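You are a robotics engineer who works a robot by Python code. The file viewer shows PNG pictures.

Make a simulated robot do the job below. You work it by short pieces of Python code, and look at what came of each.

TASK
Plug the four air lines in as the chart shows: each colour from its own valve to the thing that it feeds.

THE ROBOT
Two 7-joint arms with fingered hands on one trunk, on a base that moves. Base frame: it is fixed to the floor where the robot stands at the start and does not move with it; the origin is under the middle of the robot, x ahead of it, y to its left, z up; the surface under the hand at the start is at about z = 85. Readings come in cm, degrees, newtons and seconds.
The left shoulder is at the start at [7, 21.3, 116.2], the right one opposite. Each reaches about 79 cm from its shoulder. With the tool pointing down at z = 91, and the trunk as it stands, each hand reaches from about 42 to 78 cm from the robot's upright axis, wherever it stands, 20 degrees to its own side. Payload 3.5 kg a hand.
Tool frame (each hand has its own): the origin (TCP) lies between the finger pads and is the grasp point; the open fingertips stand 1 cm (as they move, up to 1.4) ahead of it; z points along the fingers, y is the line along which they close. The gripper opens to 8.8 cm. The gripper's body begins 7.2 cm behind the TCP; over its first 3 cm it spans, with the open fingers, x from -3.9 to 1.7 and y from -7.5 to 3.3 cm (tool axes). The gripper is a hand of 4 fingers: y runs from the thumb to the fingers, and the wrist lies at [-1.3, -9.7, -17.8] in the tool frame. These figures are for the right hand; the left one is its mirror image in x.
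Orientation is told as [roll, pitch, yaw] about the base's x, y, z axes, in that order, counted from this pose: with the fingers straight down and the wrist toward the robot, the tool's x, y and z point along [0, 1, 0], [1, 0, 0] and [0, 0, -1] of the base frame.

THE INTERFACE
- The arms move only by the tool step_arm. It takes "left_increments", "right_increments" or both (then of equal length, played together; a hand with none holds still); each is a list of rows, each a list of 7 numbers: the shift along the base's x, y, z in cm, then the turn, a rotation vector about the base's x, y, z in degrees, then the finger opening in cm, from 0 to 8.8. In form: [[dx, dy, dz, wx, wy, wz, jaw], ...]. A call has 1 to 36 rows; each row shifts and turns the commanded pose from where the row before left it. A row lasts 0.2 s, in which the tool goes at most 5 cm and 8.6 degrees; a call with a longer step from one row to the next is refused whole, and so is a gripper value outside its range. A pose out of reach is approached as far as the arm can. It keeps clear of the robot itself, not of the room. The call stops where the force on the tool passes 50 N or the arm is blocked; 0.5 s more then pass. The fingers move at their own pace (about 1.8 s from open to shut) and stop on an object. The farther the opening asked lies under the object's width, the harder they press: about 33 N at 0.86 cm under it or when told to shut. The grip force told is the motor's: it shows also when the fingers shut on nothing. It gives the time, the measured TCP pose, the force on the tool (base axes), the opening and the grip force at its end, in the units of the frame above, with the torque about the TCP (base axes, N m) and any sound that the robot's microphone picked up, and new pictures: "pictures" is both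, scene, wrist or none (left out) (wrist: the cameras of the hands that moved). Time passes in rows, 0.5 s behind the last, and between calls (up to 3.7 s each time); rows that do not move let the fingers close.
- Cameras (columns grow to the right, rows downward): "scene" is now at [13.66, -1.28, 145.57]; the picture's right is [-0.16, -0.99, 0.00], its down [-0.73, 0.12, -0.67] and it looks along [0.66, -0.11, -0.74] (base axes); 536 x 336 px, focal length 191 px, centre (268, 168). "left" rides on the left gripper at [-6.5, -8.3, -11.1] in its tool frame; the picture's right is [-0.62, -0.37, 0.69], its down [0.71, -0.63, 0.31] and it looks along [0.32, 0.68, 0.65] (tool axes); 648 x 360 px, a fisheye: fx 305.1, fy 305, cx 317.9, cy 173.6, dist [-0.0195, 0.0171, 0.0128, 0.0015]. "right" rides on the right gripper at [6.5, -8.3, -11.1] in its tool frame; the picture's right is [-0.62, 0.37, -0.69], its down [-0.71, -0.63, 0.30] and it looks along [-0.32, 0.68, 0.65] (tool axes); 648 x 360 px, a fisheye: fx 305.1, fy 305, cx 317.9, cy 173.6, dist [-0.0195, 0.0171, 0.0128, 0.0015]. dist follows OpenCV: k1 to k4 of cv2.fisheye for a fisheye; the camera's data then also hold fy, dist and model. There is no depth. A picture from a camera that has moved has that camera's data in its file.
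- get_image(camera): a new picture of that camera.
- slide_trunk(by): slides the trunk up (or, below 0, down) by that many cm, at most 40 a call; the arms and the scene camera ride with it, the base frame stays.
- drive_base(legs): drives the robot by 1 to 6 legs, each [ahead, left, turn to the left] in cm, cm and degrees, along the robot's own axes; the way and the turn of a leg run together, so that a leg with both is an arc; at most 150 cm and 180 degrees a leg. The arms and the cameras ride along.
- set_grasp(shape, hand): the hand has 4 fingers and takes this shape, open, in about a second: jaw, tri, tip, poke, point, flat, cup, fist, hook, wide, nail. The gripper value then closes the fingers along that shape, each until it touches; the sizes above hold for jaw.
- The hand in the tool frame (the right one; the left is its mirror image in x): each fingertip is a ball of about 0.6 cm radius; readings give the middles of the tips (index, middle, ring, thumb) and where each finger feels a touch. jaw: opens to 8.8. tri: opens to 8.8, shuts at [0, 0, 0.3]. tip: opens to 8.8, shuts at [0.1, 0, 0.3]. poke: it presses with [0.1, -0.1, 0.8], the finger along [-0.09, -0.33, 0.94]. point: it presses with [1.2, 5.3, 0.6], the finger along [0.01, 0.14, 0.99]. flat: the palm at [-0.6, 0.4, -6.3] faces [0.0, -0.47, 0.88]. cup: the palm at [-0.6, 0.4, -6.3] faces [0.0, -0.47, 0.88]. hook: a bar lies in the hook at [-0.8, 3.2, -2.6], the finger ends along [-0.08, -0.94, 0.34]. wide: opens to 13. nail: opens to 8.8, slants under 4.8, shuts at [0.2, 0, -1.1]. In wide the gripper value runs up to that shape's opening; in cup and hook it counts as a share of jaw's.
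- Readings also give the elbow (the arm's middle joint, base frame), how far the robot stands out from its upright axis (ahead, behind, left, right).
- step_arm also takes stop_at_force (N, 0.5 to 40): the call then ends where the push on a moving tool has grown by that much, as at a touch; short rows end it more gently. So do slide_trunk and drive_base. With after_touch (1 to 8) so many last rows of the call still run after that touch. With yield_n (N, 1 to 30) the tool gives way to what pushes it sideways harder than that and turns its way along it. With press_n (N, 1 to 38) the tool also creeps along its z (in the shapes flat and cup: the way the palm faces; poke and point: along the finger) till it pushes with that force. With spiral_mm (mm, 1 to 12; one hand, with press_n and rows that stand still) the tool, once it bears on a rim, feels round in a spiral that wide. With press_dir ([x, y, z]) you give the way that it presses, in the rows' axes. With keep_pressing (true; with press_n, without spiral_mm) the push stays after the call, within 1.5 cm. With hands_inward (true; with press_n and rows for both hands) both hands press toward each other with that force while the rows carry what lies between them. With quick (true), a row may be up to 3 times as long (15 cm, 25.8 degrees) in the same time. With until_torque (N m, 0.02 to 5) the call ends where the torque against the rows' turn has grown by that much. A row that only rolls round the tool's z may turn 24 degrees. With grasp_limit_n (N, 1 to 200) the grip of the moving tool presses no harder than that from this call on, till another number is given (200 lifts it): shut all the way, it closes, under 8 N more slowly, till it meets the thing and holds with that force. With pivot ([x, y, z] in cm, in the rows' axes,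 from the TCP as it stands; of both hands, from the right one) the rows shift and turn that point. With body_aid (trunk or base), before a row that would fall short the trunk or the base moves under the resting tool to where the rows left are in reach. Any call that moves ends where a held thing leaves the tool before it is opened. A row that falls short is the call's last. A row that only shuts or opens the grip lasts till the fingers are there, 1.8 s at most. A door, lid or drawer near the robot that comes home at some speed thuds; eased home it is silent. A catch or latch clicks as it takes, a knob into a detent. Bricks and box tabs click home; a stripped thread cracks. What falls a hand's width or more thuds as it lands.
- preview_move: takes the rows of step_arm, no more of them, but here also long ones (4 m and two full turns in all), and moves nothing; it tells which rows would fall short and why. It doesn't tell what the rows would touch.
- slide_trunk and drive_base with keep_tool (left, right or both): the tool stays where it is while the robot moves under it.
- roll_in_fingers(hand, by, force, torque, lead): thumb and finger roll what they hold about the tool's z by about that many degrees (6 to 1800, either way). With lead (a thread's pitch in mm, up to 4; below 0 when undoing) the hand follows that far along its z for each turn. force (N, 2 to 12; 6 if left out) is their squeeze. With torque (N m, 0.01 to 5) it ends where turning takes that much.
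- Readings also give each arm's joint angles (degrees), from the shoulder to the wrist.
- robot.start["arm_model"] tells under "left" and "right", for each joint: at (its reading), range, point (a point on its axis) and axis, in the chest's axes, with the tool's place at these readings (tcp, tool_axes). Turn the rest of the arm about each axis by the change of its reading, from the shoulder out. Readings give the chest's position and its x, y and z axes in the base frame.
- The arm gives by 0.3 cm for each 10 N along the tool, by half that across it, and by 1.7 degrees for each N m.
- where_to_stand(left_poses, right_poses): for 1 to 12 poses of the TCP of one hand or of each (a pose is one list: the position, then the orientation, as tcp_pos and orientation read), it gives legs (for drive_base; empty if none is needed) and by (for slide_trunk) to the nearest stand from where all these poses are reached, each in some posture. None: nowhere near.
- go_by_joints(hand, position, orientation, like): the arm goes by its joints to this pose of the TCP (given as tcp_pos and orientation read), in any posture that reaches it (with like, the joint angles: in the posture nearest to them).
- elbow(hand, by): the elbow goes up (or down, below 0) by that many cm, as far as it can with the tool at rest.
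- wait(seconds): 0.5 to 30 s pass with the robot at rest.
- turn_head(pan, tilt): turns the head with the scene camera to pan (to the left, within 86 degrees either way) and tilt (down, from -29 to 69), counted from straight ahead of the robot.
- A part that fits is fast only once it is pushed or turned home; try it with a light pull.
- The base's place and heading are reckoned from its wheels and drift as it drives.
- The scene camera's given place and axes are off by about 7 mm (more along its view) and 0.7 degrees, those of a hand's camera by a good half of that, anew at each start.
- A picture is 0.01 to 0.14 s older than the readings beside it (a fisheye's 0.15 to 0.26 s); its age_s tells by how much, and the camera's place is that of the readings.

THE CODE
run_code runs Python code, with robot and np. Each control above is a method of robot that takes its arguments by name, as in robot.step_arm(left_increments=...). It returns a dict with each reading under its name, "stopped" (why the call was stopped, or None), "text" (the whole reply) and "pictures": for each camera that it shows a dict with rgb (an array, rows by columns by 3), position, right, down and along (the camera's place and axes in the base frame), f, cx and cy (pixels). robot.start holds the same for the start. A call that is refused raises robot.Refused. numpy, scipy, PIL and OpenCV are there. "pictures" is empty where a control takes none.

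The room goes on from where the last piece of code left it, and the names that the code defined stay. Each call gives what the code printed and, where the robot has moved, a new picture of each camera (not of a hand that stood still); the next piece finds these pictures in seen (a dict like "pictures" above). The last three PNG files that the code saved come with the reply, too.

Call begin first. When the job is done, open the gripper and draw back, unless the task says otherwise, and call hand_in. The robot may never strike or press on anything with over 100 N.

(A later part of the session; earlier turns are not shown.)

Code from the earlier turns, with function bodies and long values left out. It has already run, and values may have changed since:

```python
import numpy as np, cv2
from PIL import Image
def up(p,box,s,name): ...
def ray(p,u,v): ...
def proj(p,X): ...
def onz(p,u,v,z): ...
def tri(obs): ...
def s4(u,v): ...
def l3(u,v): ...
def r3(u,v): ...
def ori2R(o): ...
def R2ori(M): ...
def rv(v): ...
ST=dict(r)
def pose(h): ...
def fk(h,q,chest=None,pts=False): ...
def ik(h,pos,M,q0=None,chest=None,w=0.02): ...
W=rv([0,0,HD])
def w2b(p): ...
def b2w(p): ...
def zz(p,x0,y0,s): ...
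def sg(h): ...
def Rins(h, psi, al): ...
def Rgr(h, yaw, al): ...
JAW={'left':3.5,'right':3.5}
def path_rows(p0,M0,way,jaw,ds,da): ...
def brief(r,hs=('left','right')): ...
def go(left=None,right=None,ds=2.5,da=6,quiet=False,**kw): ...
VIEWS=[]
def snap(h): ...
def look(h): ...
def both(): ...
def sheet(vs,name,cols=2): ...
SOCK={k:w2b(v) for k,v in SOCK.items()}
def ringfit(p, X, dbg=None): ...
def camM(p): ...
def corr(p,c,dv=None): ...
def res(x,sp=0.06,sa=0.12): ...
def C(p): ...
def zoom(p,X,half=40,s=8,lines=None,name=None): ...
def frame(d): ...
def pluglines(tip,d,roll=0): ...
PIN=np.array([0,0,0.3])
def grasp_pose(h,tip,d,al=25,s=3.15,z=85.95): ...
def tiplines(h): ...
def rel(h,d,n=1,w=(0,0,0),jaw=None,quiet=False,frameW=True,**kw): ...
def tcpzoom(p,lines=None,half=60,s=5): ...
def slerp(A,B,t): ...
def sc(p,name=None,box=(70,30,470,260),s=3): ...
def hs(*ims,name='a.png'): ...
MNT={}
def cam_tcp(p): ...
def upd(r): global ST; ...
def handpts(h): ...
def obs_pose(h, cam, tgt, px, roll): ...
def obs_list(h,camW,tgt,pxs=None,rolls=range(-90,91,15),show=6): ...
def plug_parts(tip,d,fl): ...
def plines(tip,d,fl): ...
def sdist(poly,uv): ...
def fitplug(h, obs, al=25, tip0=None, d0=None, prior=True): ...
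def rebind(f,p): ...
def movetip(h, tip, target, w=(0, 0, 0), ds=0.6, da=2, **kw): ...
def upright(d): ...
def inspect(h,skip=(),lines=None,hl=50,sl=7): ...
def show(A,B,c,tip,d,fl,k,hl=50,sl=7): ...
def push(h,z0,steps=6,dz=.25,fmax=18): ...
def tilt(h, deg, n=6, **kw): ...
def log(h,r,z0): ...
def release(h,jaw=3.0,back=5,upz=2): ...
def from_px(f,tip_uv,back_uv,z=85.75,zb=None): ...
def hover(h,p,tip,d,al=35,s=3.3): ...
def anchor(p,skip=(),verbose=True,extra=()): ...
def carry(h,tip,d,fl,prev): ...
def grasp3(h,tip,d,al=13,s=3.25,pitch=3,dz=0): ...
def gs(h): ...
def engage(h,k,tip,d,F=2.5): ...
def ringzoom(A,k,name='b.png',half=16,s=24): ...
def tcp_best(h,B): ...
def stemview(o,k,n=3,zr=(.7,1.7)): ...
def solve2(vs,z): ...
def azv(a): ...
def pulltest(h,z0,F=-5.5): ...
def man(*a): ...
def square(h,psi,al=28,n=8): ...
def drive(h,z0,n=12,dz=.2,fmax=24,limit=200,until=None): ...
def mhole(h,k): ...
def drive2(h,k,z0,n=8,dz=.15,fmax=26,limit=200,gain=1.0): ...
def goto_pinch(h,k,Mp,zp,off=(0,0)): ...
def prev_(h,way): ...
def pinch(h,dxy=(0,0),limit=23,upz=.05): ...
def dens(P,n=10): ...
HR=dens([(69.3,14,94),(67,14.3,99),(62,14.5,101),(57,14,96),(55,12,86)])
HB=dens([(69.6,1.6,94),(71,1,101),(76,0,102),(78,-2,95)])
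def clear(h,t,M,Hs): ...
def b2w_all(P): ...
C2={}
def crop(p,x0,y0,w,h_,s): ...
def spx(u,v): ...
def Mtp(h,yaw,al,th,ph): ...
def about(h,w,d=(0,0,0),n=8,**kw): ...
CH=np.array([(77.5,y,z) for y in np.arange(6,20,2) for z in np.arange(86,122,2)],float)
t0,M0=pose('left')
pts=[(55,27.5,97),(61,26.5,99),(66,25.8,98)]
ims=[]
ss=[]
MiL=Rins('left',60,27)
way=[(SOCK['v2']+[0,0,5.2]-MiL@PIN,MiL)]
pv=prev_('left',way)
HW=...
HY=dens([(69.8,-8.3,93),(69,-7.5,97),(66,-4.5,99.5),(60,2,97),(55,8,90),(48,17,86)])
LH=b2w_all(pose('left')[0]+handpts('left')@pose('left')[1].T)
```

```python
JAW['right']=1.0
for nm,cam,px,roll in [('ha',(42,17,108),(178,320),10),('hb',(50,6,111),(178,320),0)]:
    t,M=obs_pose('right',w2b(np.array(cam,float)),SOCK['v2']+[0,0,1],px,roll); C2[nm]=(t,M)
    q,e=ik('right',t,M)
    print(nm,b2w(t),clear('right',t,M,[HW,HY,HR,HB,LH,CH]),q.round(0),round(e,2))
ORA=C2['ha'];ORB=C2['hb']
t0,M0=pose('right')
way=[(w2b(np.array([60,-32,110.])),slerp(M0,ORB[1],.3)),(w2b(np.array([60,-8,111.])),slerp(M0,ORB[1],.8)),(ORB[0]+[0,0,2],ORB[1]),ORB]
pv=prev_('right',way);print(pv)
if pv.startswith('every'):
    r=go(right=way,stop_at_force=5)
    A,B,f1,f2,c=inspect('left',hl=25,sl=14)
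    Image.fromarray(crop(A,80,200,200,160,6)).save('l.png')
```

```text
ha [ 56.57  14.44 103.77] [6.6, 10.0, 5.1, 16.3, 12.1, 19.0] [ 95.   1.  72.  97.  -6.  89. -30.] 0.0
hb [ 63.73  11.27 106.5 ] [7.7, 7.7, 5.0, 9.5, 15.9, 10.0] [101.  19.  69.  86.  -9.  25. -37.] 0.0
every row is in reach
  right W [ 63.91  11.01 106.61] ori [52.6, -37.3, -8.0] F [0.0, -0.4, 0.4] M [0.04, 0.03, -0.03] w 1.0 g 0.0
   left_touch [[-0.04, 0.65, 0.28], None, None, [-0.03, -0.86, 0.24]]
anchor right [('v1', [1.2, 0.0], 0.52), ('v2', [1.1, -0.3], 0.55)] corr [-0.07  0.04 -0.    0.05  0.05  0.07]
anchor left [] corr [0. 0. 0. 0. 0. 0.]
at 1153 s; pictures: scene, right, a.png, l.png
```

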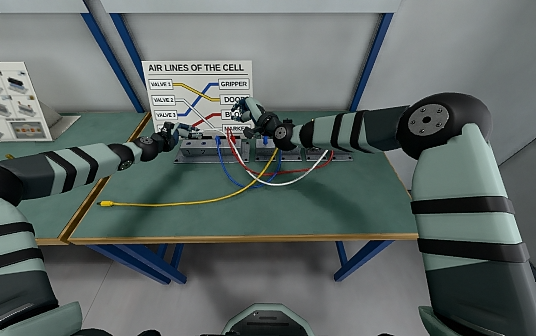

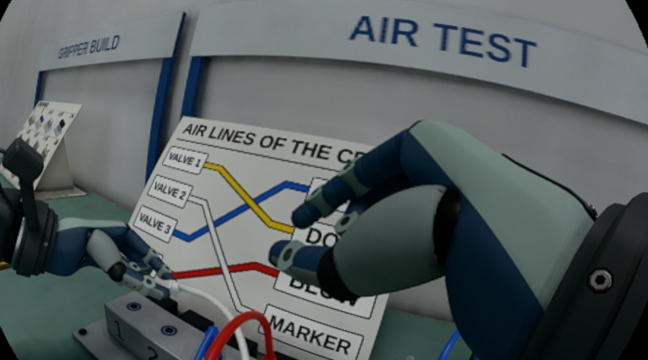

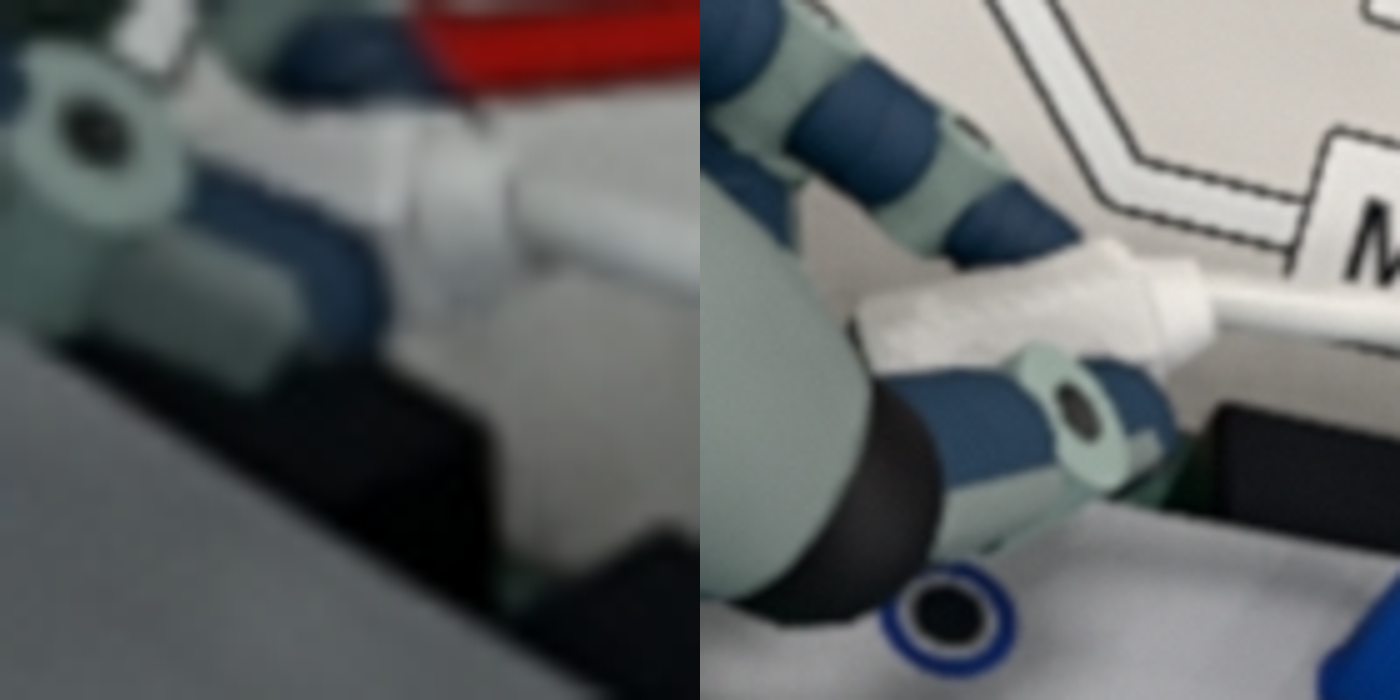

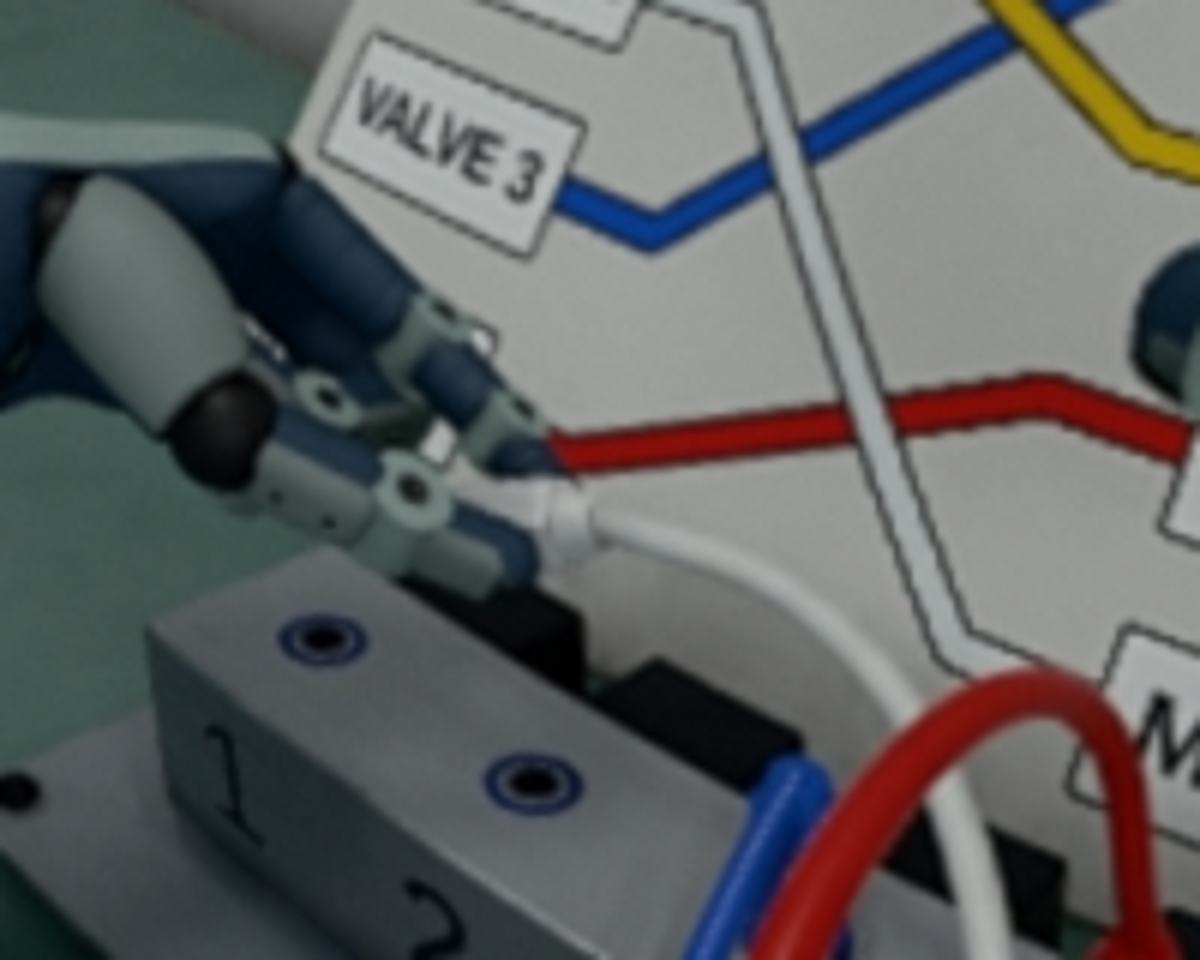

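```python
rel('right',[-2,-6,4],4,quiet=True,stop_at_force=5)
Md=Rgr('left',0,-28)
t0,M0=pose('left')
way=[(w2b(np.array([62,27,96.])),M0),(w2b(np.array([56,30,92.])),slerp(M0,Md,.6)),(w2b(np.array([54,32,88.])),Md)]
pv=prev_('left',way+[(w2b(np.array([54,32,86.])),Md)]);print(pv)
ims=[]
if pv.startswith('every'):
  for w_ in way:
    r=go(left=w_,ds=1.2,da=4,stop_at_force=4,quiet=True);gs('left')
    ims.append(tcpzoom(snap('left'))[0])
    if r['stopped']: print(r['stopped']);break
  hs(*[cv2.resize(i,(400,400)) for i in ims])
Image.fromarray(snap('scene')['rgb'][70:260,90:470]).resize((1520,760),Image.BICUBIC).save('s.png')
```

```text
every row is in reach
   grip 20.5 w 0.68 tips [[-0.11, 0.86, 0.37], [-0.21, -1.17, 0.2]] touch [[-0.13, 0.64, 0.27], [-0.07, -0.86, 0.33]]
   grip 20.1 w 0.68 tips [[-0.11, 0.86, 0.37], [-0.18, -1.29, 0.21]] touch [[-0.1, 0.64, 0.32], [-0.16, -0.89, 0.25]]
   grip 19.4 w 0.67 tips [[-0.11, 0.86, 0.37], [-0.15, -1.19, 0.14]] touch [[-0.12, 0.61, 0.31], [-0.12, -0.86, 0.37]]
at 1171 s; pictures: scene, right, left, a.png, s.png
```

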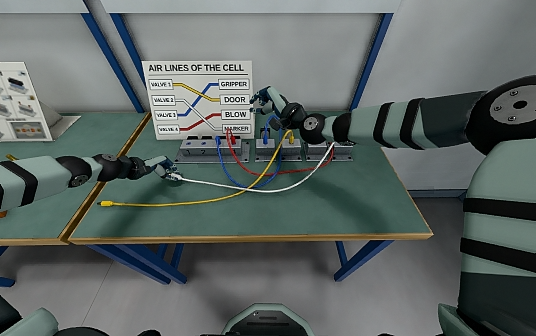

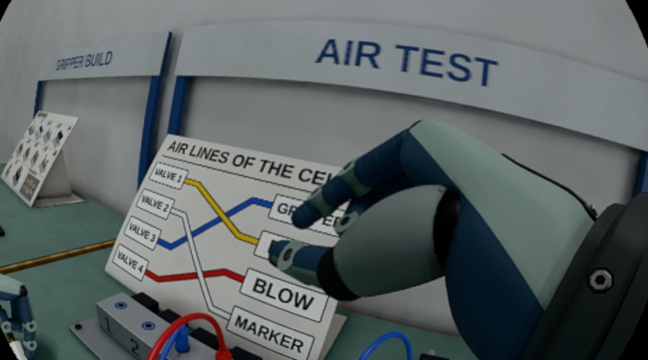

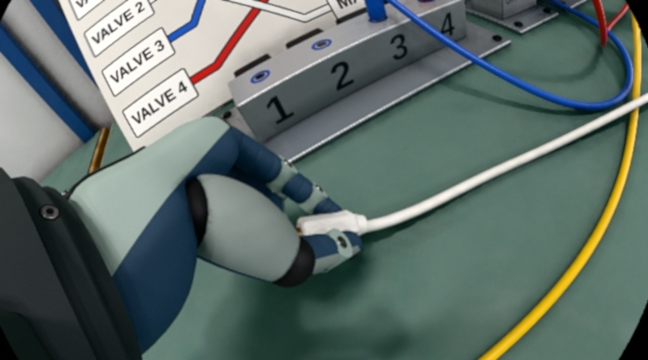

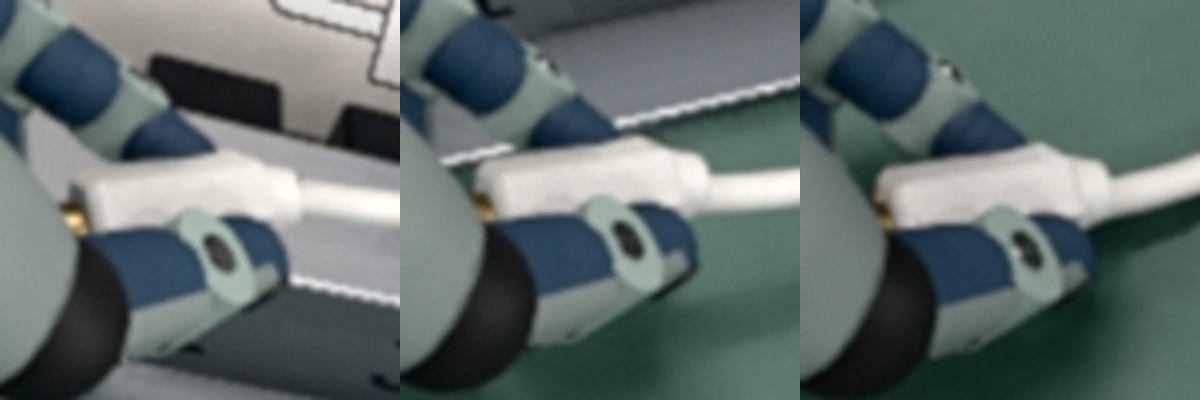

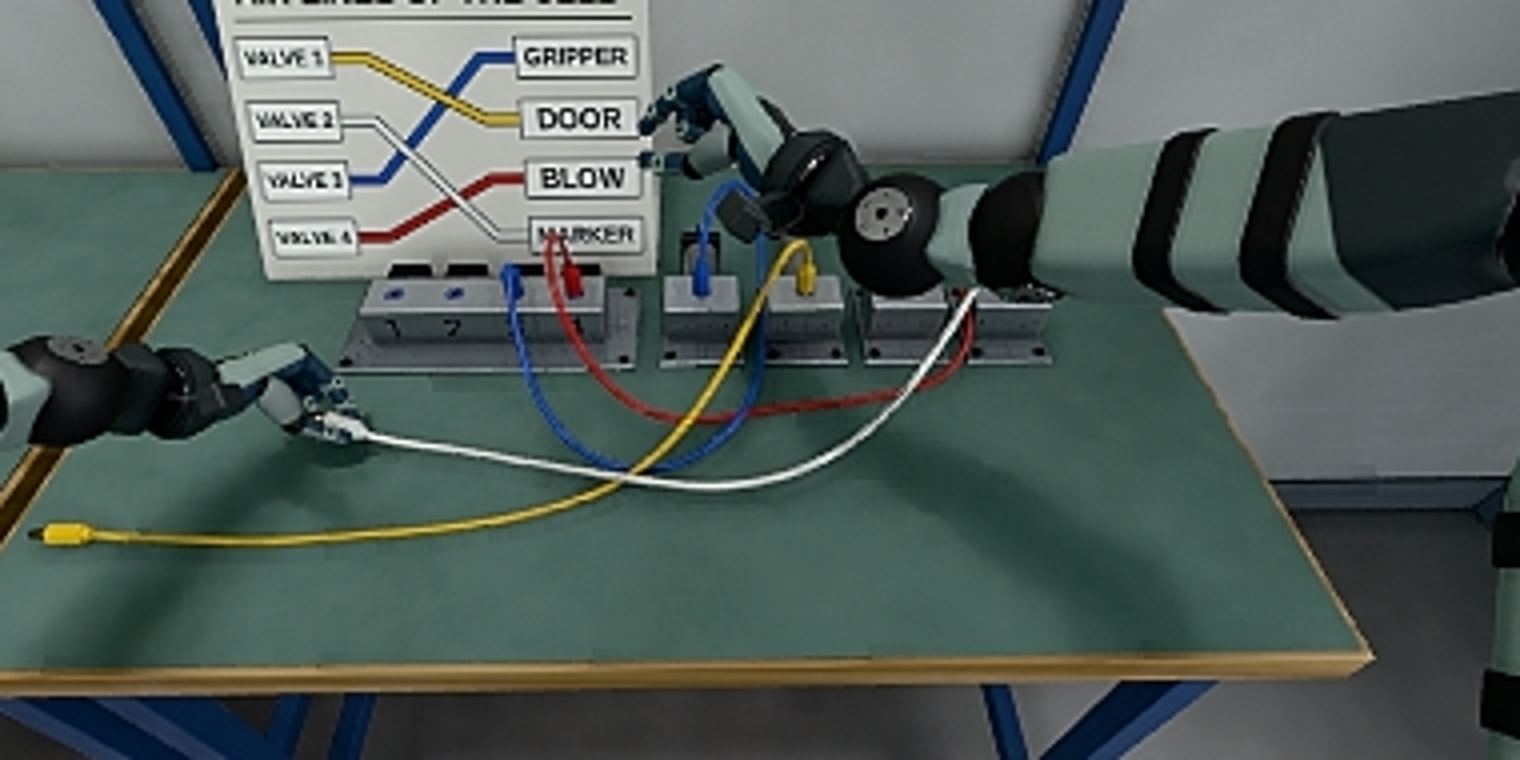

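```python
r=rel('left',[0,0,0],2,grasp_limit_n=12,quiet=True);gs('left')
r=rel('left',[0,0,-2.4],16,stop_at_force=2);gs('left')
r=rel('left',[0,0,.1],1,quiet=True)
r=rel('left',[0,0,0],4,jaw=3.0,quiet=True);gs('left')
r=rel('left',[0,0,3],4,quiet=True,stop_at_force=4)
r=go(left=(w2b(np.array([55,31,96.5])),Rgr('left',-5,10)),stop_at_force=5)
p=anchor(look('left'))
im,f1=zoom(p,w2b(np.array([54,33,85.7])),50,8,None,'b.png')
```

```text
grip 12.9 w 0.73 tips [[-0.37, 0.85, 0.43], [-0.03, -1.23, 0.19]] touch [[-0.24, 0.67, 0.35], [0.05, -0.87, 0.29]]
  left W [54.06 31.95 86.31] ori [-28.2, -0.3, -9.8] F [0.2, 1.0, 1.9] M [-0.03, -0.01, -0.01] w 0.89 g 11.8
  STOPPED stopped in row 15 (left hand): the force on the tool changed by as much as was asked; the commanded pose now lies on the row's line, as far along as the tool got
   left_touch [[-0.2, 0.62, 0.3], None, None, [-0.25, -0.91, 0.37]]
   grip 11.8 w 0.89 tips [[-0.12, 0.95, 0.4], [-0.17, -1.34, 0.17]] touch [[-0.2, 0.62, 0.3], [-0.25, -0.91, 0.37]]
   grip 0.0 w 3.11 tips [[-0.02, 2.2, 0.22], [-0.04, -2.18, 0.33]] touch []
  left W [55.17 30.87 96.41] ori [9.9, -0.2, -14.2] F [0.0, 0.2, -0.3] M [-0.02, 0.03, 0.02] w 3.11 g 0.0
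anchor left [('v1', [0.2, 0.3], 0.55), ('v2', [0.2, 0.5], 0.57)] corr [ 0.   -0.03  0.03 -0.02 -0.02 -0.01]
at 1183 s; pictures: scene, left, b.png
```

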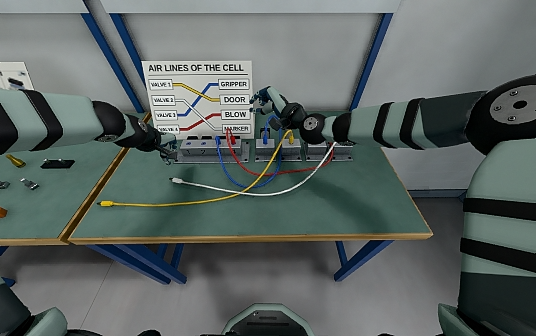

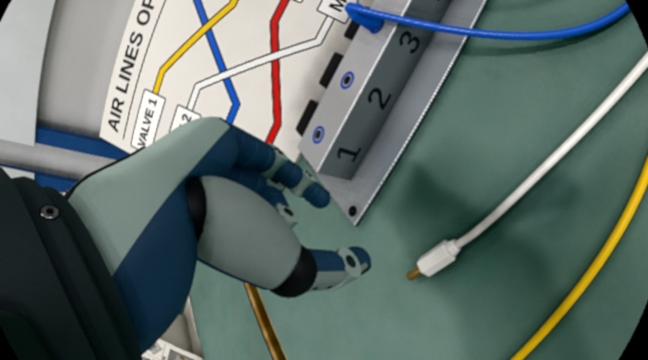

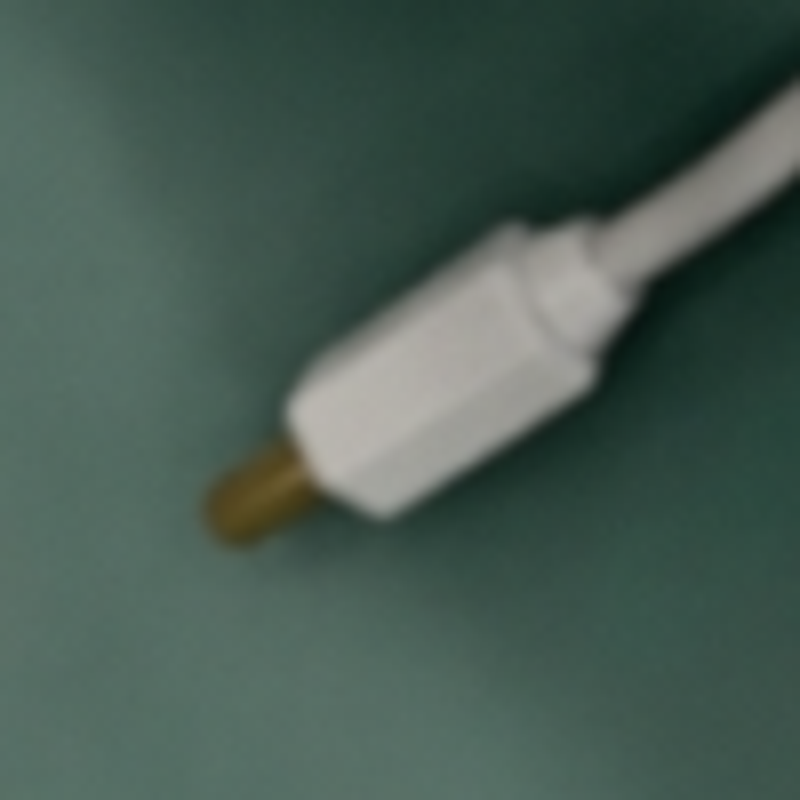

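```python
idx=[i for i,v in enumerate(VIEWS) if v.get('hand')=='left' and np.linalg.norm(b2w(v['tcp'][0])-[66,25.8,98])<.7]
print(idx); pl=C(VIEWS[idx[-1]]); ps=C(VIEWS[idx[-1]+1]); print(ps['rgb'].shape)
Lp=dens([(352,203),(380,191),(410,187),(450,194),(490,214),(530,248),(565,290),(598,350)],3)
Sp=dens([(196,127),(200,123),(204,126),(212,136),(220,146),(235,163),(250,175),(265,180)],30)
out=[]
for uv in Lp[::2]:
    o,dv=ray(pl,*uv); ss_=np.arange(8,45,.05); X=o+ss_[:,None]*dv; X=X[(X[:,2]>85)&(X[:,2]<108)]
    D=np.linalg.norm(proj(ps,X)[:,None]-Sp[None],axis=2).min(1); i=D.argmin(); w_=b2w(X[i]); out.append(np.r_[w_,D[i],np.degrees(np.arctan2(w_[1]-25.8,w_[0]-66))])
print(np.round(out,1))
im=crop(ps,180,105,110,90,9).copy()
cv2.polylines(im,[((Sp-[180,105]+.5)*9).astype(np.int32)],False,(255,0,255),1); Image.fromarray(im).save('a.png')
```

```text
[416]
(336, 536, 3)
[[  73.5   22.4   92.5    0.   -24.3]
 [  70.5   22.    96.6    0.1  -40.5]
 [  69.2   21.7   98.     0.1  -51.9]
 [  68.2   21.4   99.1    0.1  -63.3]
 [  65.9   20.5  100.8    0.   -90.6]
 [  64.9   19.9  101.1    0.1 -100.3]
 [  63.9   19.4  101.5    0.1 -107.8]
 [  61.9   18.1  101.6    0.1 -117.8]
 [  60.9   17.2  101.3    0.1 -120.6]
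 [  59.9   16.4  101.1    0.  -123. ]
 [  57.1   13.7   99.6    0.  -126.3]]
at 1183 s; pictures: a.png
```

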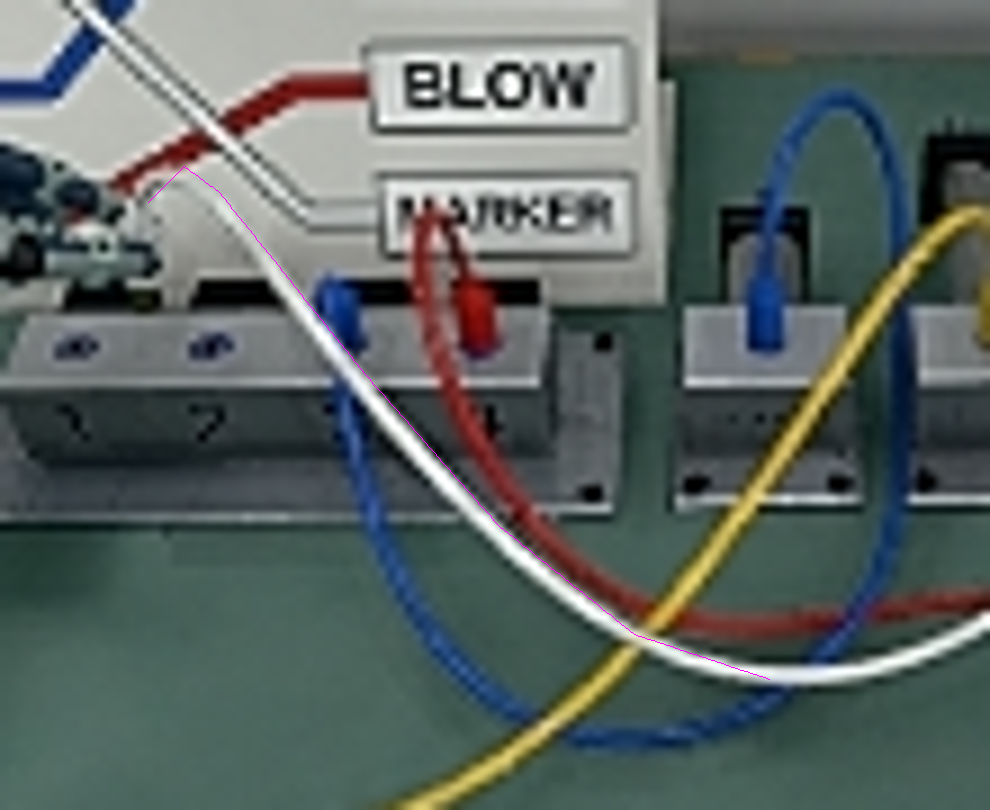

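```python
tipP,dP=from_px(f1,(218,525),(612,258))
HW=dens([(69,25.5,97),(68,24,100),(65,20.5,101.5),(61,15.5,100),(56,9.5,94),(53,2,87),(57,-10,92),(63,-19,100),(68,-25,102),(70.4,-28.3,96)])
for nm,cam,px,roll in [('ha',(38,11,109),(178,320),10),('hb',(54,-7,111),(178,320),0),('hb2',(54,-7,112),(178,325),0),('hb3',(53,-6,111),(178,325),-5)]:
    t,M=obs_pose('right',w2b(np.array(cam,float)),SOCK['v2']+[0,0,1],px,roll); C2[nm]=(t,M)
    q,e=ik('right',t,M)
    print(nm,b2w(t),clear('right',t,M,[HW,HY,HR,HB,CH]),q.round(0),round(e,2))
ORA=C2['ha'];ORB=C2['hb']
way=[(ORB[0]+[0,0,3],ORB[1]),ORB]
pv=prev_('right',way);print(pv)
if pv.startswith('every'):
    r=go(right=way,stop_at_force=5);upd(robot.wait(seconds=.5))
    A=anchor(snap('right'));Image.fromarray(crop(A,80,200,200,160,5)).save('l.png')
gp,gM=hover('left',p,tipP,dP,al=35,s=3.3)
e=(gp-.5*(pose('left')[0]+cam_tcp(VIEWS[-1])[0]))@W; print(e)
```

```text
tip [54.68 35.3  85.75] dir [0.25 0.97 0.  ] len 5.08
ha [ 52.97  10.48 105.53] [9.6, 11.2, 9.5, 18.1, 22.5] [107.   9.  66. 115.  12.  88.  -3.] 0.0
hb [ 65.38   2.95 108.19] [5.6, 7.1, 13.1, 8.1, 9.7] [ 97.  26.  64.  69. -29. -15. -34.] 0.0
hb2 [ 65.37   2.95 109.14] [6.5, 7.8, 13.6, 9.0, 9.7] [ 99.  27.  64.  69. -28. -15. -33.] 0.0
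hb3 [ 64.5    3.97 108.81] [6.8, 7.4, 12.4, 9.3, 10.0] [ 98.  26.  65.  71. -29. -13. -39.] 0.0
every row is in reach
  right W [ 65.77   3.25 108.17] ori [59.5, -42.4, 7.0] F [-0.2, 0.2, 0.6] M [0.01, 0.0, -0.03] w 1.01 g 0.0
anchor right [('v2', [0.8, -0.5], 0.5)] corr [-0.06  0.01 -0.03 -0.02  0.06  0.07]
grasp [53.8  31.94 85.97] -14.7
  left W [53.49 31.9  88.55] ori [35.2, 0.2, -24.0] F [-0.9, 0.9, 0.6] M [-0.03, 0.04, 0.01] w 3.11 g 0.0
[137.9, 16.1, 8.8, 117.3, 29.3, 28.2, -36.8]
[ 0.34  0.04 -2.63]
at 1191 s; pictures: scene, right, left, l.png, a.png
```

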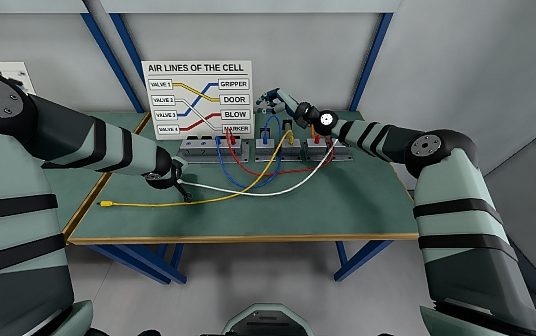

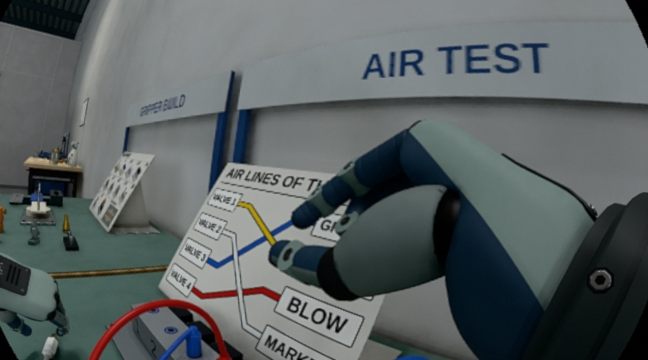

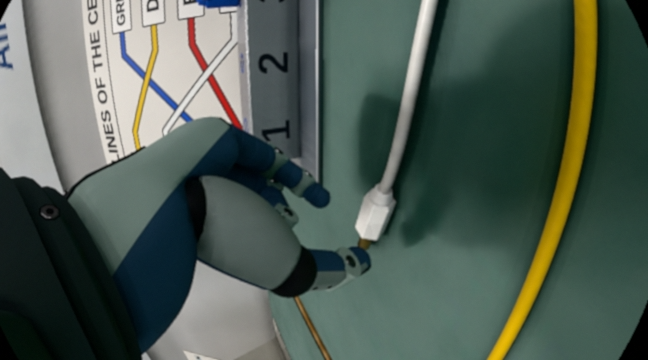

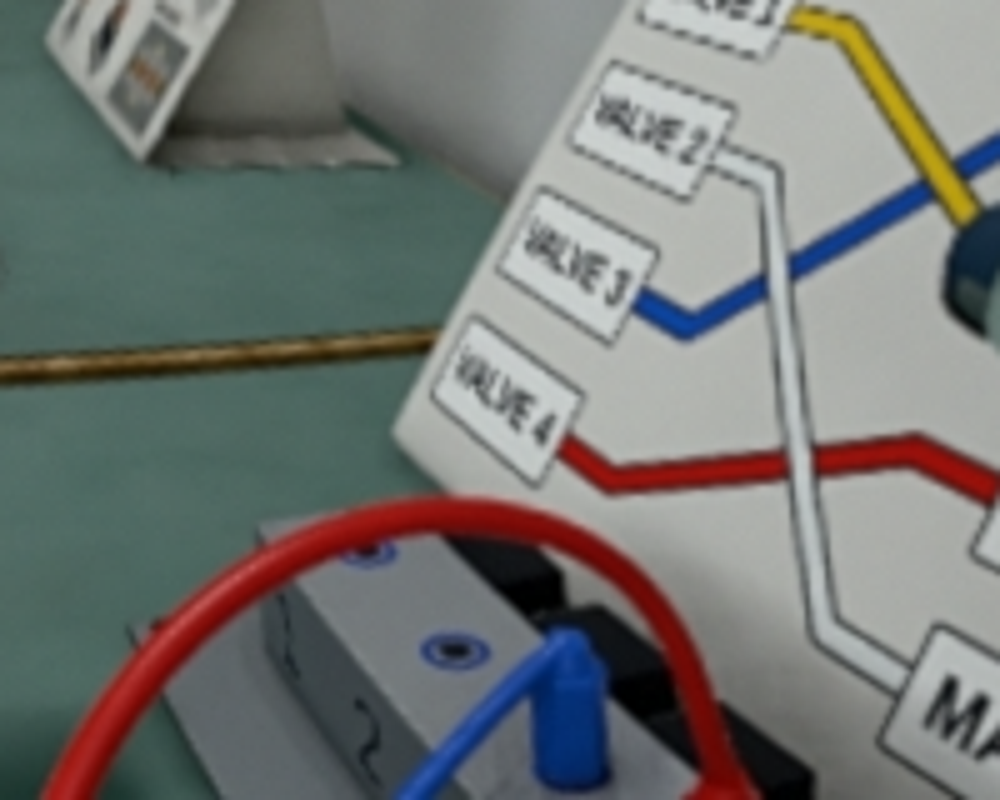

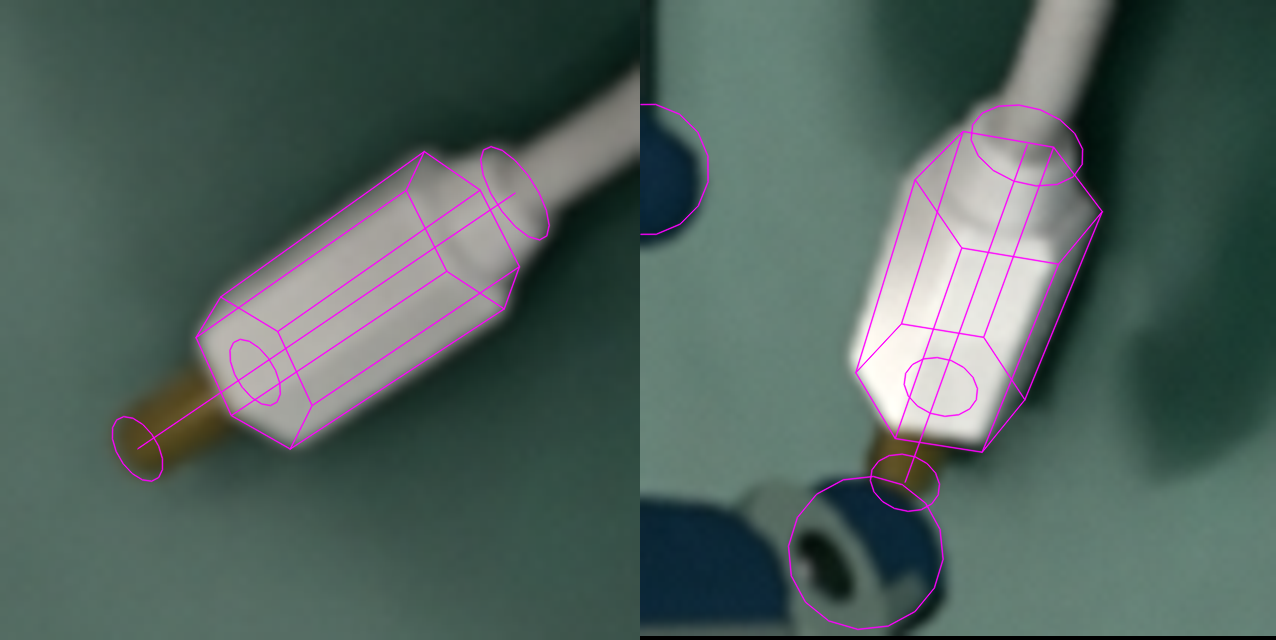

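```python
r=pinch('left',(e[0]+.03,e[1]))
print(np.abs(Mtp('left',-14.7,35,90,92)-Rins('left',12.7,35)).max())
wayU=[]
for (x,y),th,ph in [((53.8,31.5),15,35),((54,30.5),35,68),((54.3,29.3),60,86),((55,28),85,92)]:
    M=Mtp('left',-14.7,35,th,ph); low=(handpts('left')@M.T)[:,2].min(); z=max(87.6,87.8-low,86.5+3.3*np.sin(np.radians(th))+2)
    wayU.append((w2b(np.array([x,y,z])),M)); q,e_=ik('left',*wayU[-1]); print(th,ph,round(low,1),round(z,1),q.round(0),round(e_,2))
print(prev_('left',wayU))
```

```text
left W [53.87 31.92 86.01] ori [35.2, 0.2, -24.0] F [-0.2, 0.1, 0.5] M [0.0, 0.0, 0.0] w 3.11 g 0.0
  STOPPED stopped in row 10 (left hand): the force on the tool changed by as much as was asked; the commanded pose now lies on the row's line, as far along as the tool got
   grip 4.1 w 1.3 tips [[0.05, 1.32, 0.19], [-0.02, -1.25, 0.32]] touch [[0.15, 0.96, 0.25], [-0.13, -0.8, 0.36]]
   grip 7.7 w 1.16 tips [[0.05, 1.32, 0.19], [-0.02, -1.25, 0.32]] touch [[0.09, 0.92, 0.19], [-0.03, -0.71, 0.38]]
   grip 7.0 w 1.29 tips [[-0.12, 1.31, 0.3], [-0.01, -1.12, 0.31]] touch [[-0.02, 0.9, 0.22], [-0.04, -0.74, 0.33]]
   grip 10.8 w 1.2 tips [[-0.03, 1.22, 0.3], [-0.05, -1.09, 0.23]] touch [[-0.04, 0.91, 0.21], [-0.21, -0.76, 0.31]]
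   grip 10.4 w 1.21 tips [[-0.03, 1.22, 0.3], [-0.11, -1.11, 0.34]] touch [[0.01, 0.88, 0.23], [-0.2, -0.72, 0.31]]
2.220446049250313e-16
15 35 -1.7 89.5 [124.  62.  19. 126. -22.  60. -91.] 0.01
35 68 -2.3 90.4 [118.  33.  16. 124.  27.  95.  15.] 0.0
60 86 -1.7 91.4 [102.  54.  47. 124.  12.  98.  -1.] 0.0
85 92 -0.6 91.8 [127.   2.  15. 123.  63.  43. 120.] 0.0
every row is in reach
at 1202 s; pictures: scene, left, a.png
```

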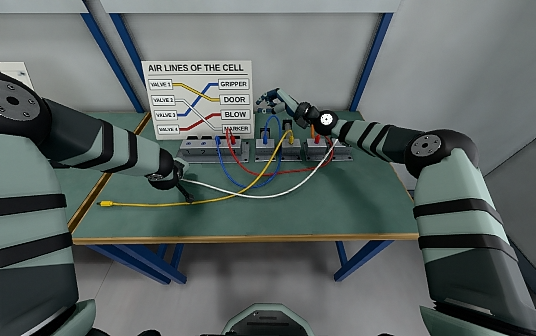

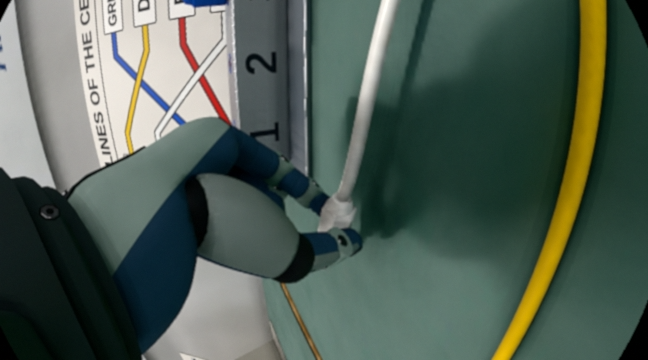

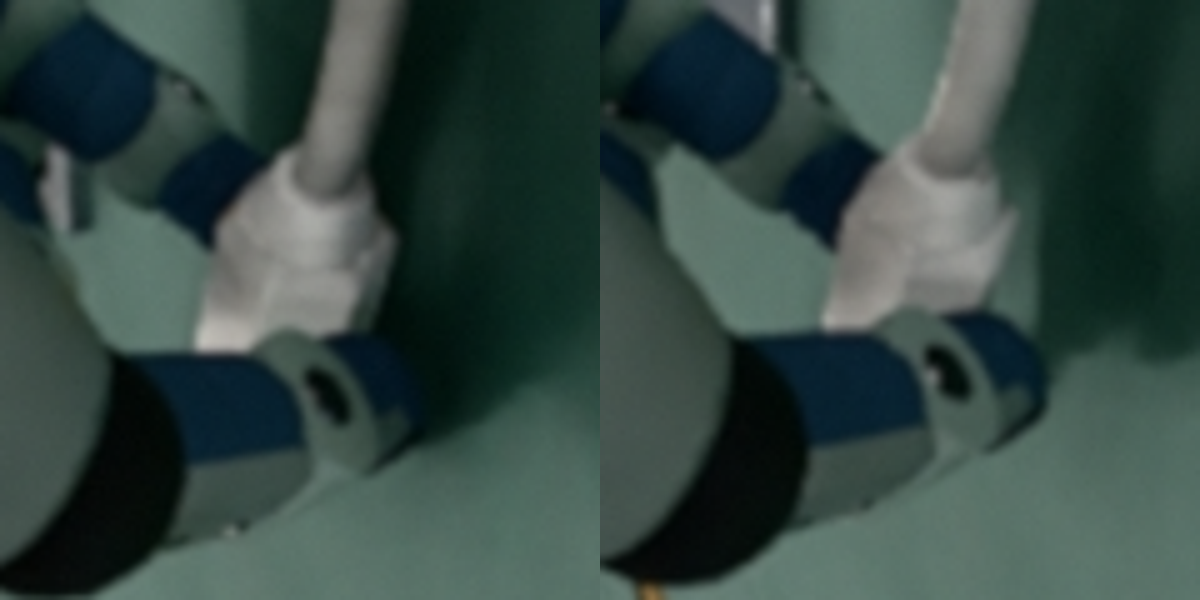

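```python
r=rel('left',[0,0,-.8],3,quiet=True,stop_at_force=3);gs('left')
r=rel('left',[0,0,0],3,grasp_limit_n=200,quiet=True);gs('left')
i1=tcpzoom(look('left'))[0];gs('left')
r=rel('left',[0,0,0],3,grasp_limit_n=24,quiet=True);gs('left')
r=rel('left',[0,0,.8],3,quiet=True);gs('left')
i2=tcpzoom(look('left'))[0];gs('left')
hs(i1,i2)
```

```text
grip 10.9 w 1.21 tips [[-0.03, 1.22, 0.3], [0.02, -1.05, 0.19]] touch [[0.13, 0.86, 0.17], [-0.15, -0.76, 0.36]]
   grip 14.9 w 1.41 tips [[-1.07, 0.94, 0.31], [0.4, -0.81, 0.11]] touch [[-0.71, 0.79, 0.2], [-0.01, -0.62, 0.17]]
   grip 14.7 w 1.29 tips [[-0.85, 1.07, 0.34], [-0.58, -1.09, 0.36]] touch [[-0.6, 0.8, 0.31], [-0.73, -0.82, 0.32]]
   grip 11.3 w 1.16 tips [[-0.01, 1.11, 0.26], [-0.6, -0.96, 0.23]] touch [[-0.13, 0.9, 0.34], [-0.51, -0.56, 0.25]]
   grip 10.3 w 1.17 tips [[-0.01, 1.11, 0.26], [-0.3, -1.01, 0.21]] touch [[-0.03, 0.97, 0.32], [-0.15, -0.65, 0.31]]
   grip 10.8 w 1.16 tips [[-0.01, 1.11, 0.26], [0.04, -1.02, 0.18]] touch [[0.02, 0.88, 0.27], [0.08, -0.56, 0.33]]
at 1207 s; pictures: scene, a.png
```

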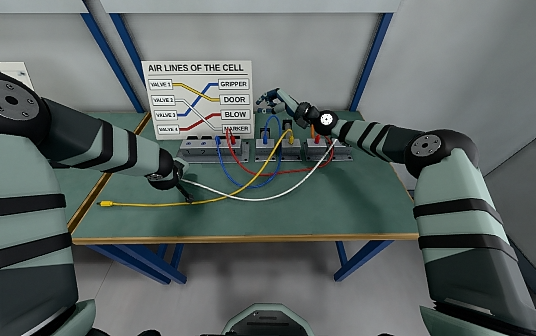

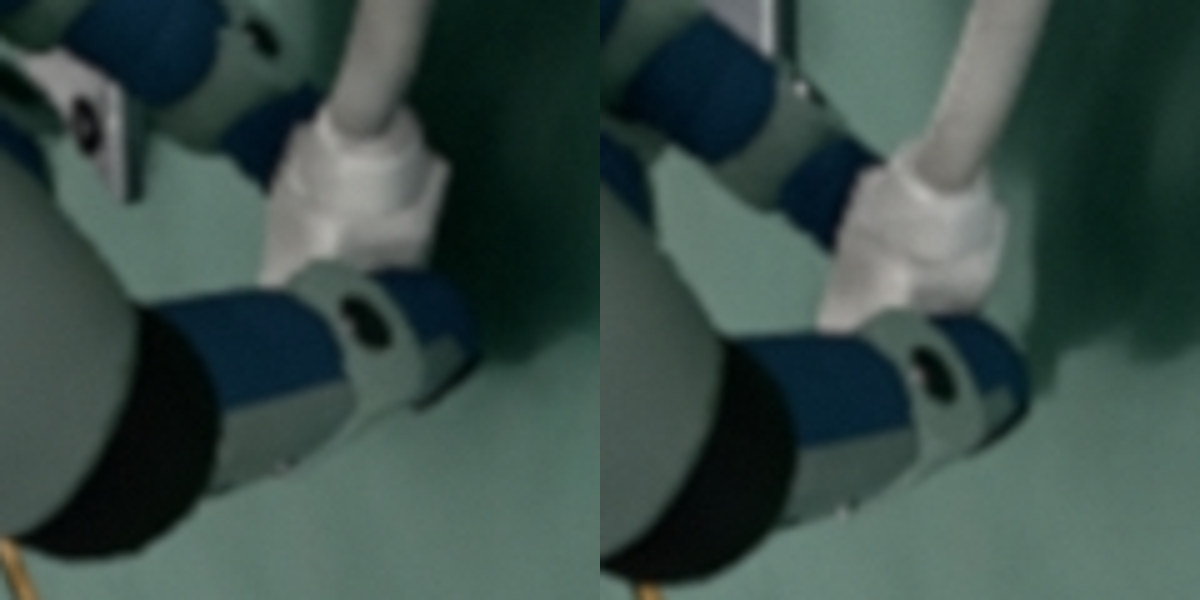

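```python
ims=[]
for w_ in wayU:
    r=go(left=w_,ds=1,da=4,stop_at_force=5,quiet=True);gs('left')
    ims.append(tcpzoom(snap('left'))[0])
    if r['stopped']: print(r['stopped']);break
hs(*[cv2.resize(i,(400,400)) for i in ims]); print(ST['left_joint angles'])
Image.fromarray(snap('scene')['rgb'][70:260,90:470]).resize((1520,760),Image.BICUBIC).save('s.png')
```

```text
grip 10.7 w 1.16 tips [[-0.01, 1.11, 0.26], [0.04, -1.02, 0.18]] touch [[-0.02, 0.97, 0.3], [0.01, -0.7, 0.32]]
   grip 10.7 w 1.08 tips [[-0.22, 1.21, 0.31], [-0.09, -0.99, 0.23]] touch [[-0.22, 0.95, 0.25], [-0.14, -0.59, 0.31]]
   grip 10.9 w 1.09 tips [[-0.22, 1.21, 0.31], [-0.25, -1.01, 0.29]] touch [[-0.18, 0.97, 0.29], [-0.33, -0.61, 0.24]]
   grip 10.4 w 1.09 tips [[-0.22, 1.21, 0.31], [-0.25, -1.01, 0.29]] touch [[-0.22, 0.95, 0.3], [-0.3, -0.6, 0.28]]
[94.4, 48.8, 44.7, 121.9, -76.8, 98.5, -62.4]
at 1219 s; pictures: scene, left, a.png, s.png
```

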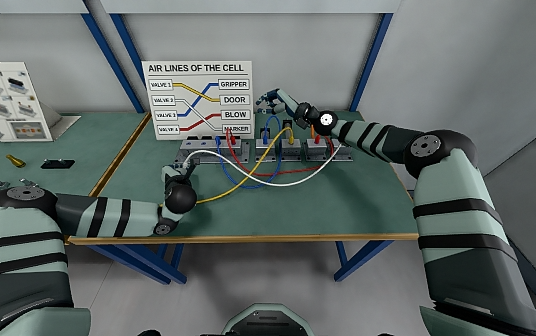

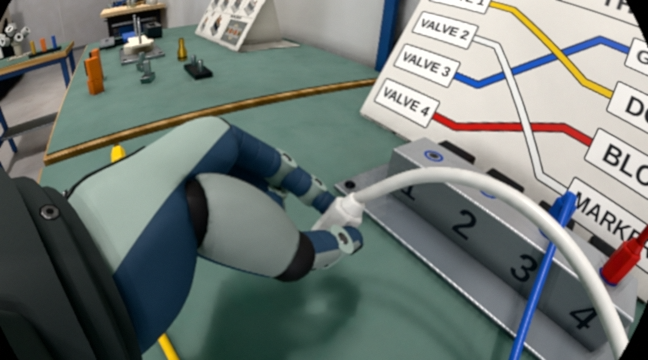

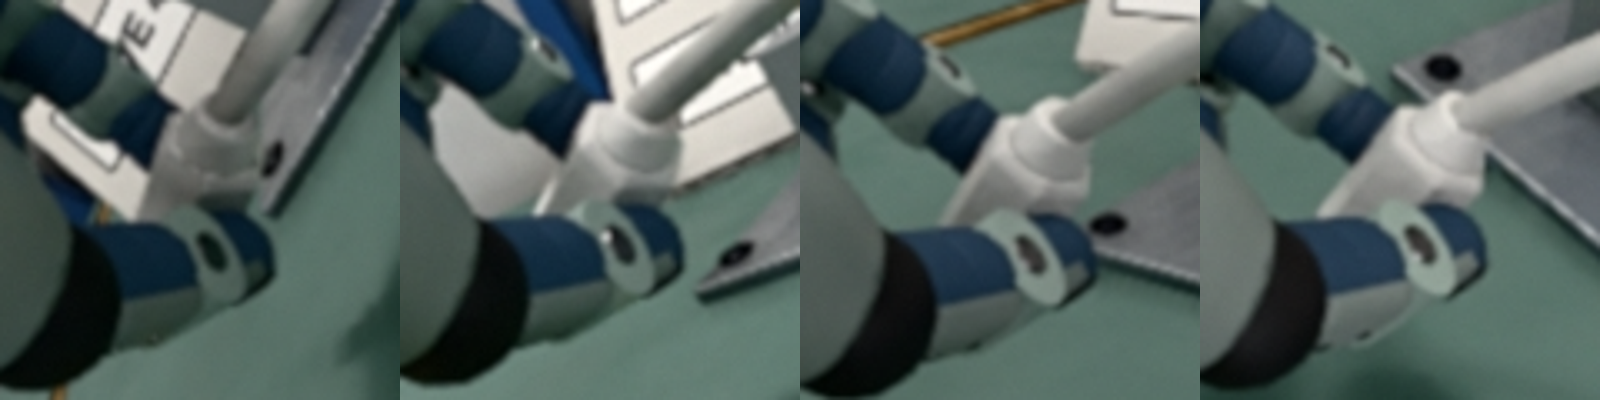

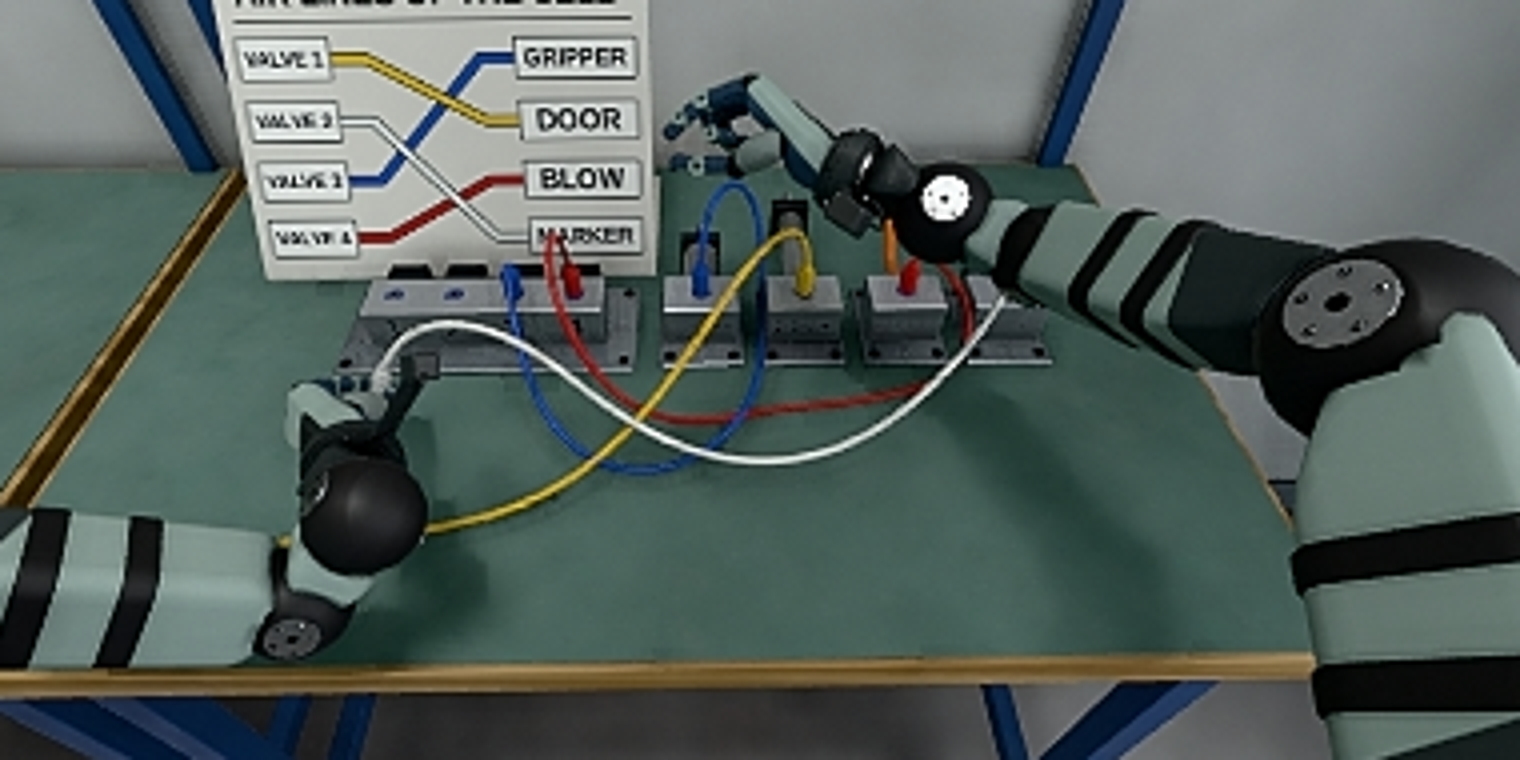

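```python
way=[(w2b(np.array([56,27.8,94.])),Rins('left',15,22)),(w2b(np.array([58,27.5,95.5])),Rins('left',20,11)),(w2b(np.array([64,26.5,96.])),Rins('left',28,10)),(SOCK['v2']+[0,0,5.0]-Rins('left',35,10)@PIN,Rins('left',35,10))]
pv=prev_('left',way);print(pv)
ims=[];ss=[]
if pv.startswith('every'):
  for w_ in way:
    r=go(left=w_,ds=1.2,da=4,stop_at_force=4,quiet=True);gs('left')
    ims.append(tcpzoom(snap('left'))[0]); ss.append(cv2.resize(snap('scene')['rgb'][100:210,150:370],None,fx=3.5,fy=3.5,interpolation=cv2.INTER_CUBIC))
    if r['stopped']: print(r['stopped']);break
  Image.fromarray(np.hstack([cv2.resize(i,(400,400)) for i in ims])).save('b.png')
  while len(ss)<4: ss.append(ss[-1])
  Image.fromarray(np.vstack([np.hstack(ss[:2]),np.hstack(ss[2:])])).save('s.png')
  A,B,f1,f2,c=inspect('left',hl=25,sl=14)
```

```text
every row is in reach
   grip 10.9 w 1.11 tips [[-0.12, 1.16, 0.35], [-0.05, -1.07, 0.18]] touch [[-0.08, 0.79, 0.35], [-0.09, -0.73, 0.35]]
   grip 11.1 w 1.11 tips [[-0.12, 1.16, 0.35], [-0.05, -1.07, 0.18]] touch [[-0.02, 0.81, 0.37], [-0.05, -0.67, 0.24]]
   grip 10.7 w 1.11 tips [[-0.12, 1.16, 0.35], [-0.05, -1.07, 0.18]] touch [[-0.09, 0.82, 0.31], [-0.12, -0.72, 0.24]]
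   grip 11.2 w 1.11 tips [[-0.12, 1.16, 0.35], [-0.05, -1.07, 0.18]] touch [[-0.11, 0.81, 0.25], [-0.05, -0.65, 0.31]]
anchor right [] corr [0. 0. 0. 0. 0. 0.]
anchor left [] corr [0. 0. 0. 0. 0. 0.]
at 1233 s; pictures: scene, left, b.png, s.png, a.png
```

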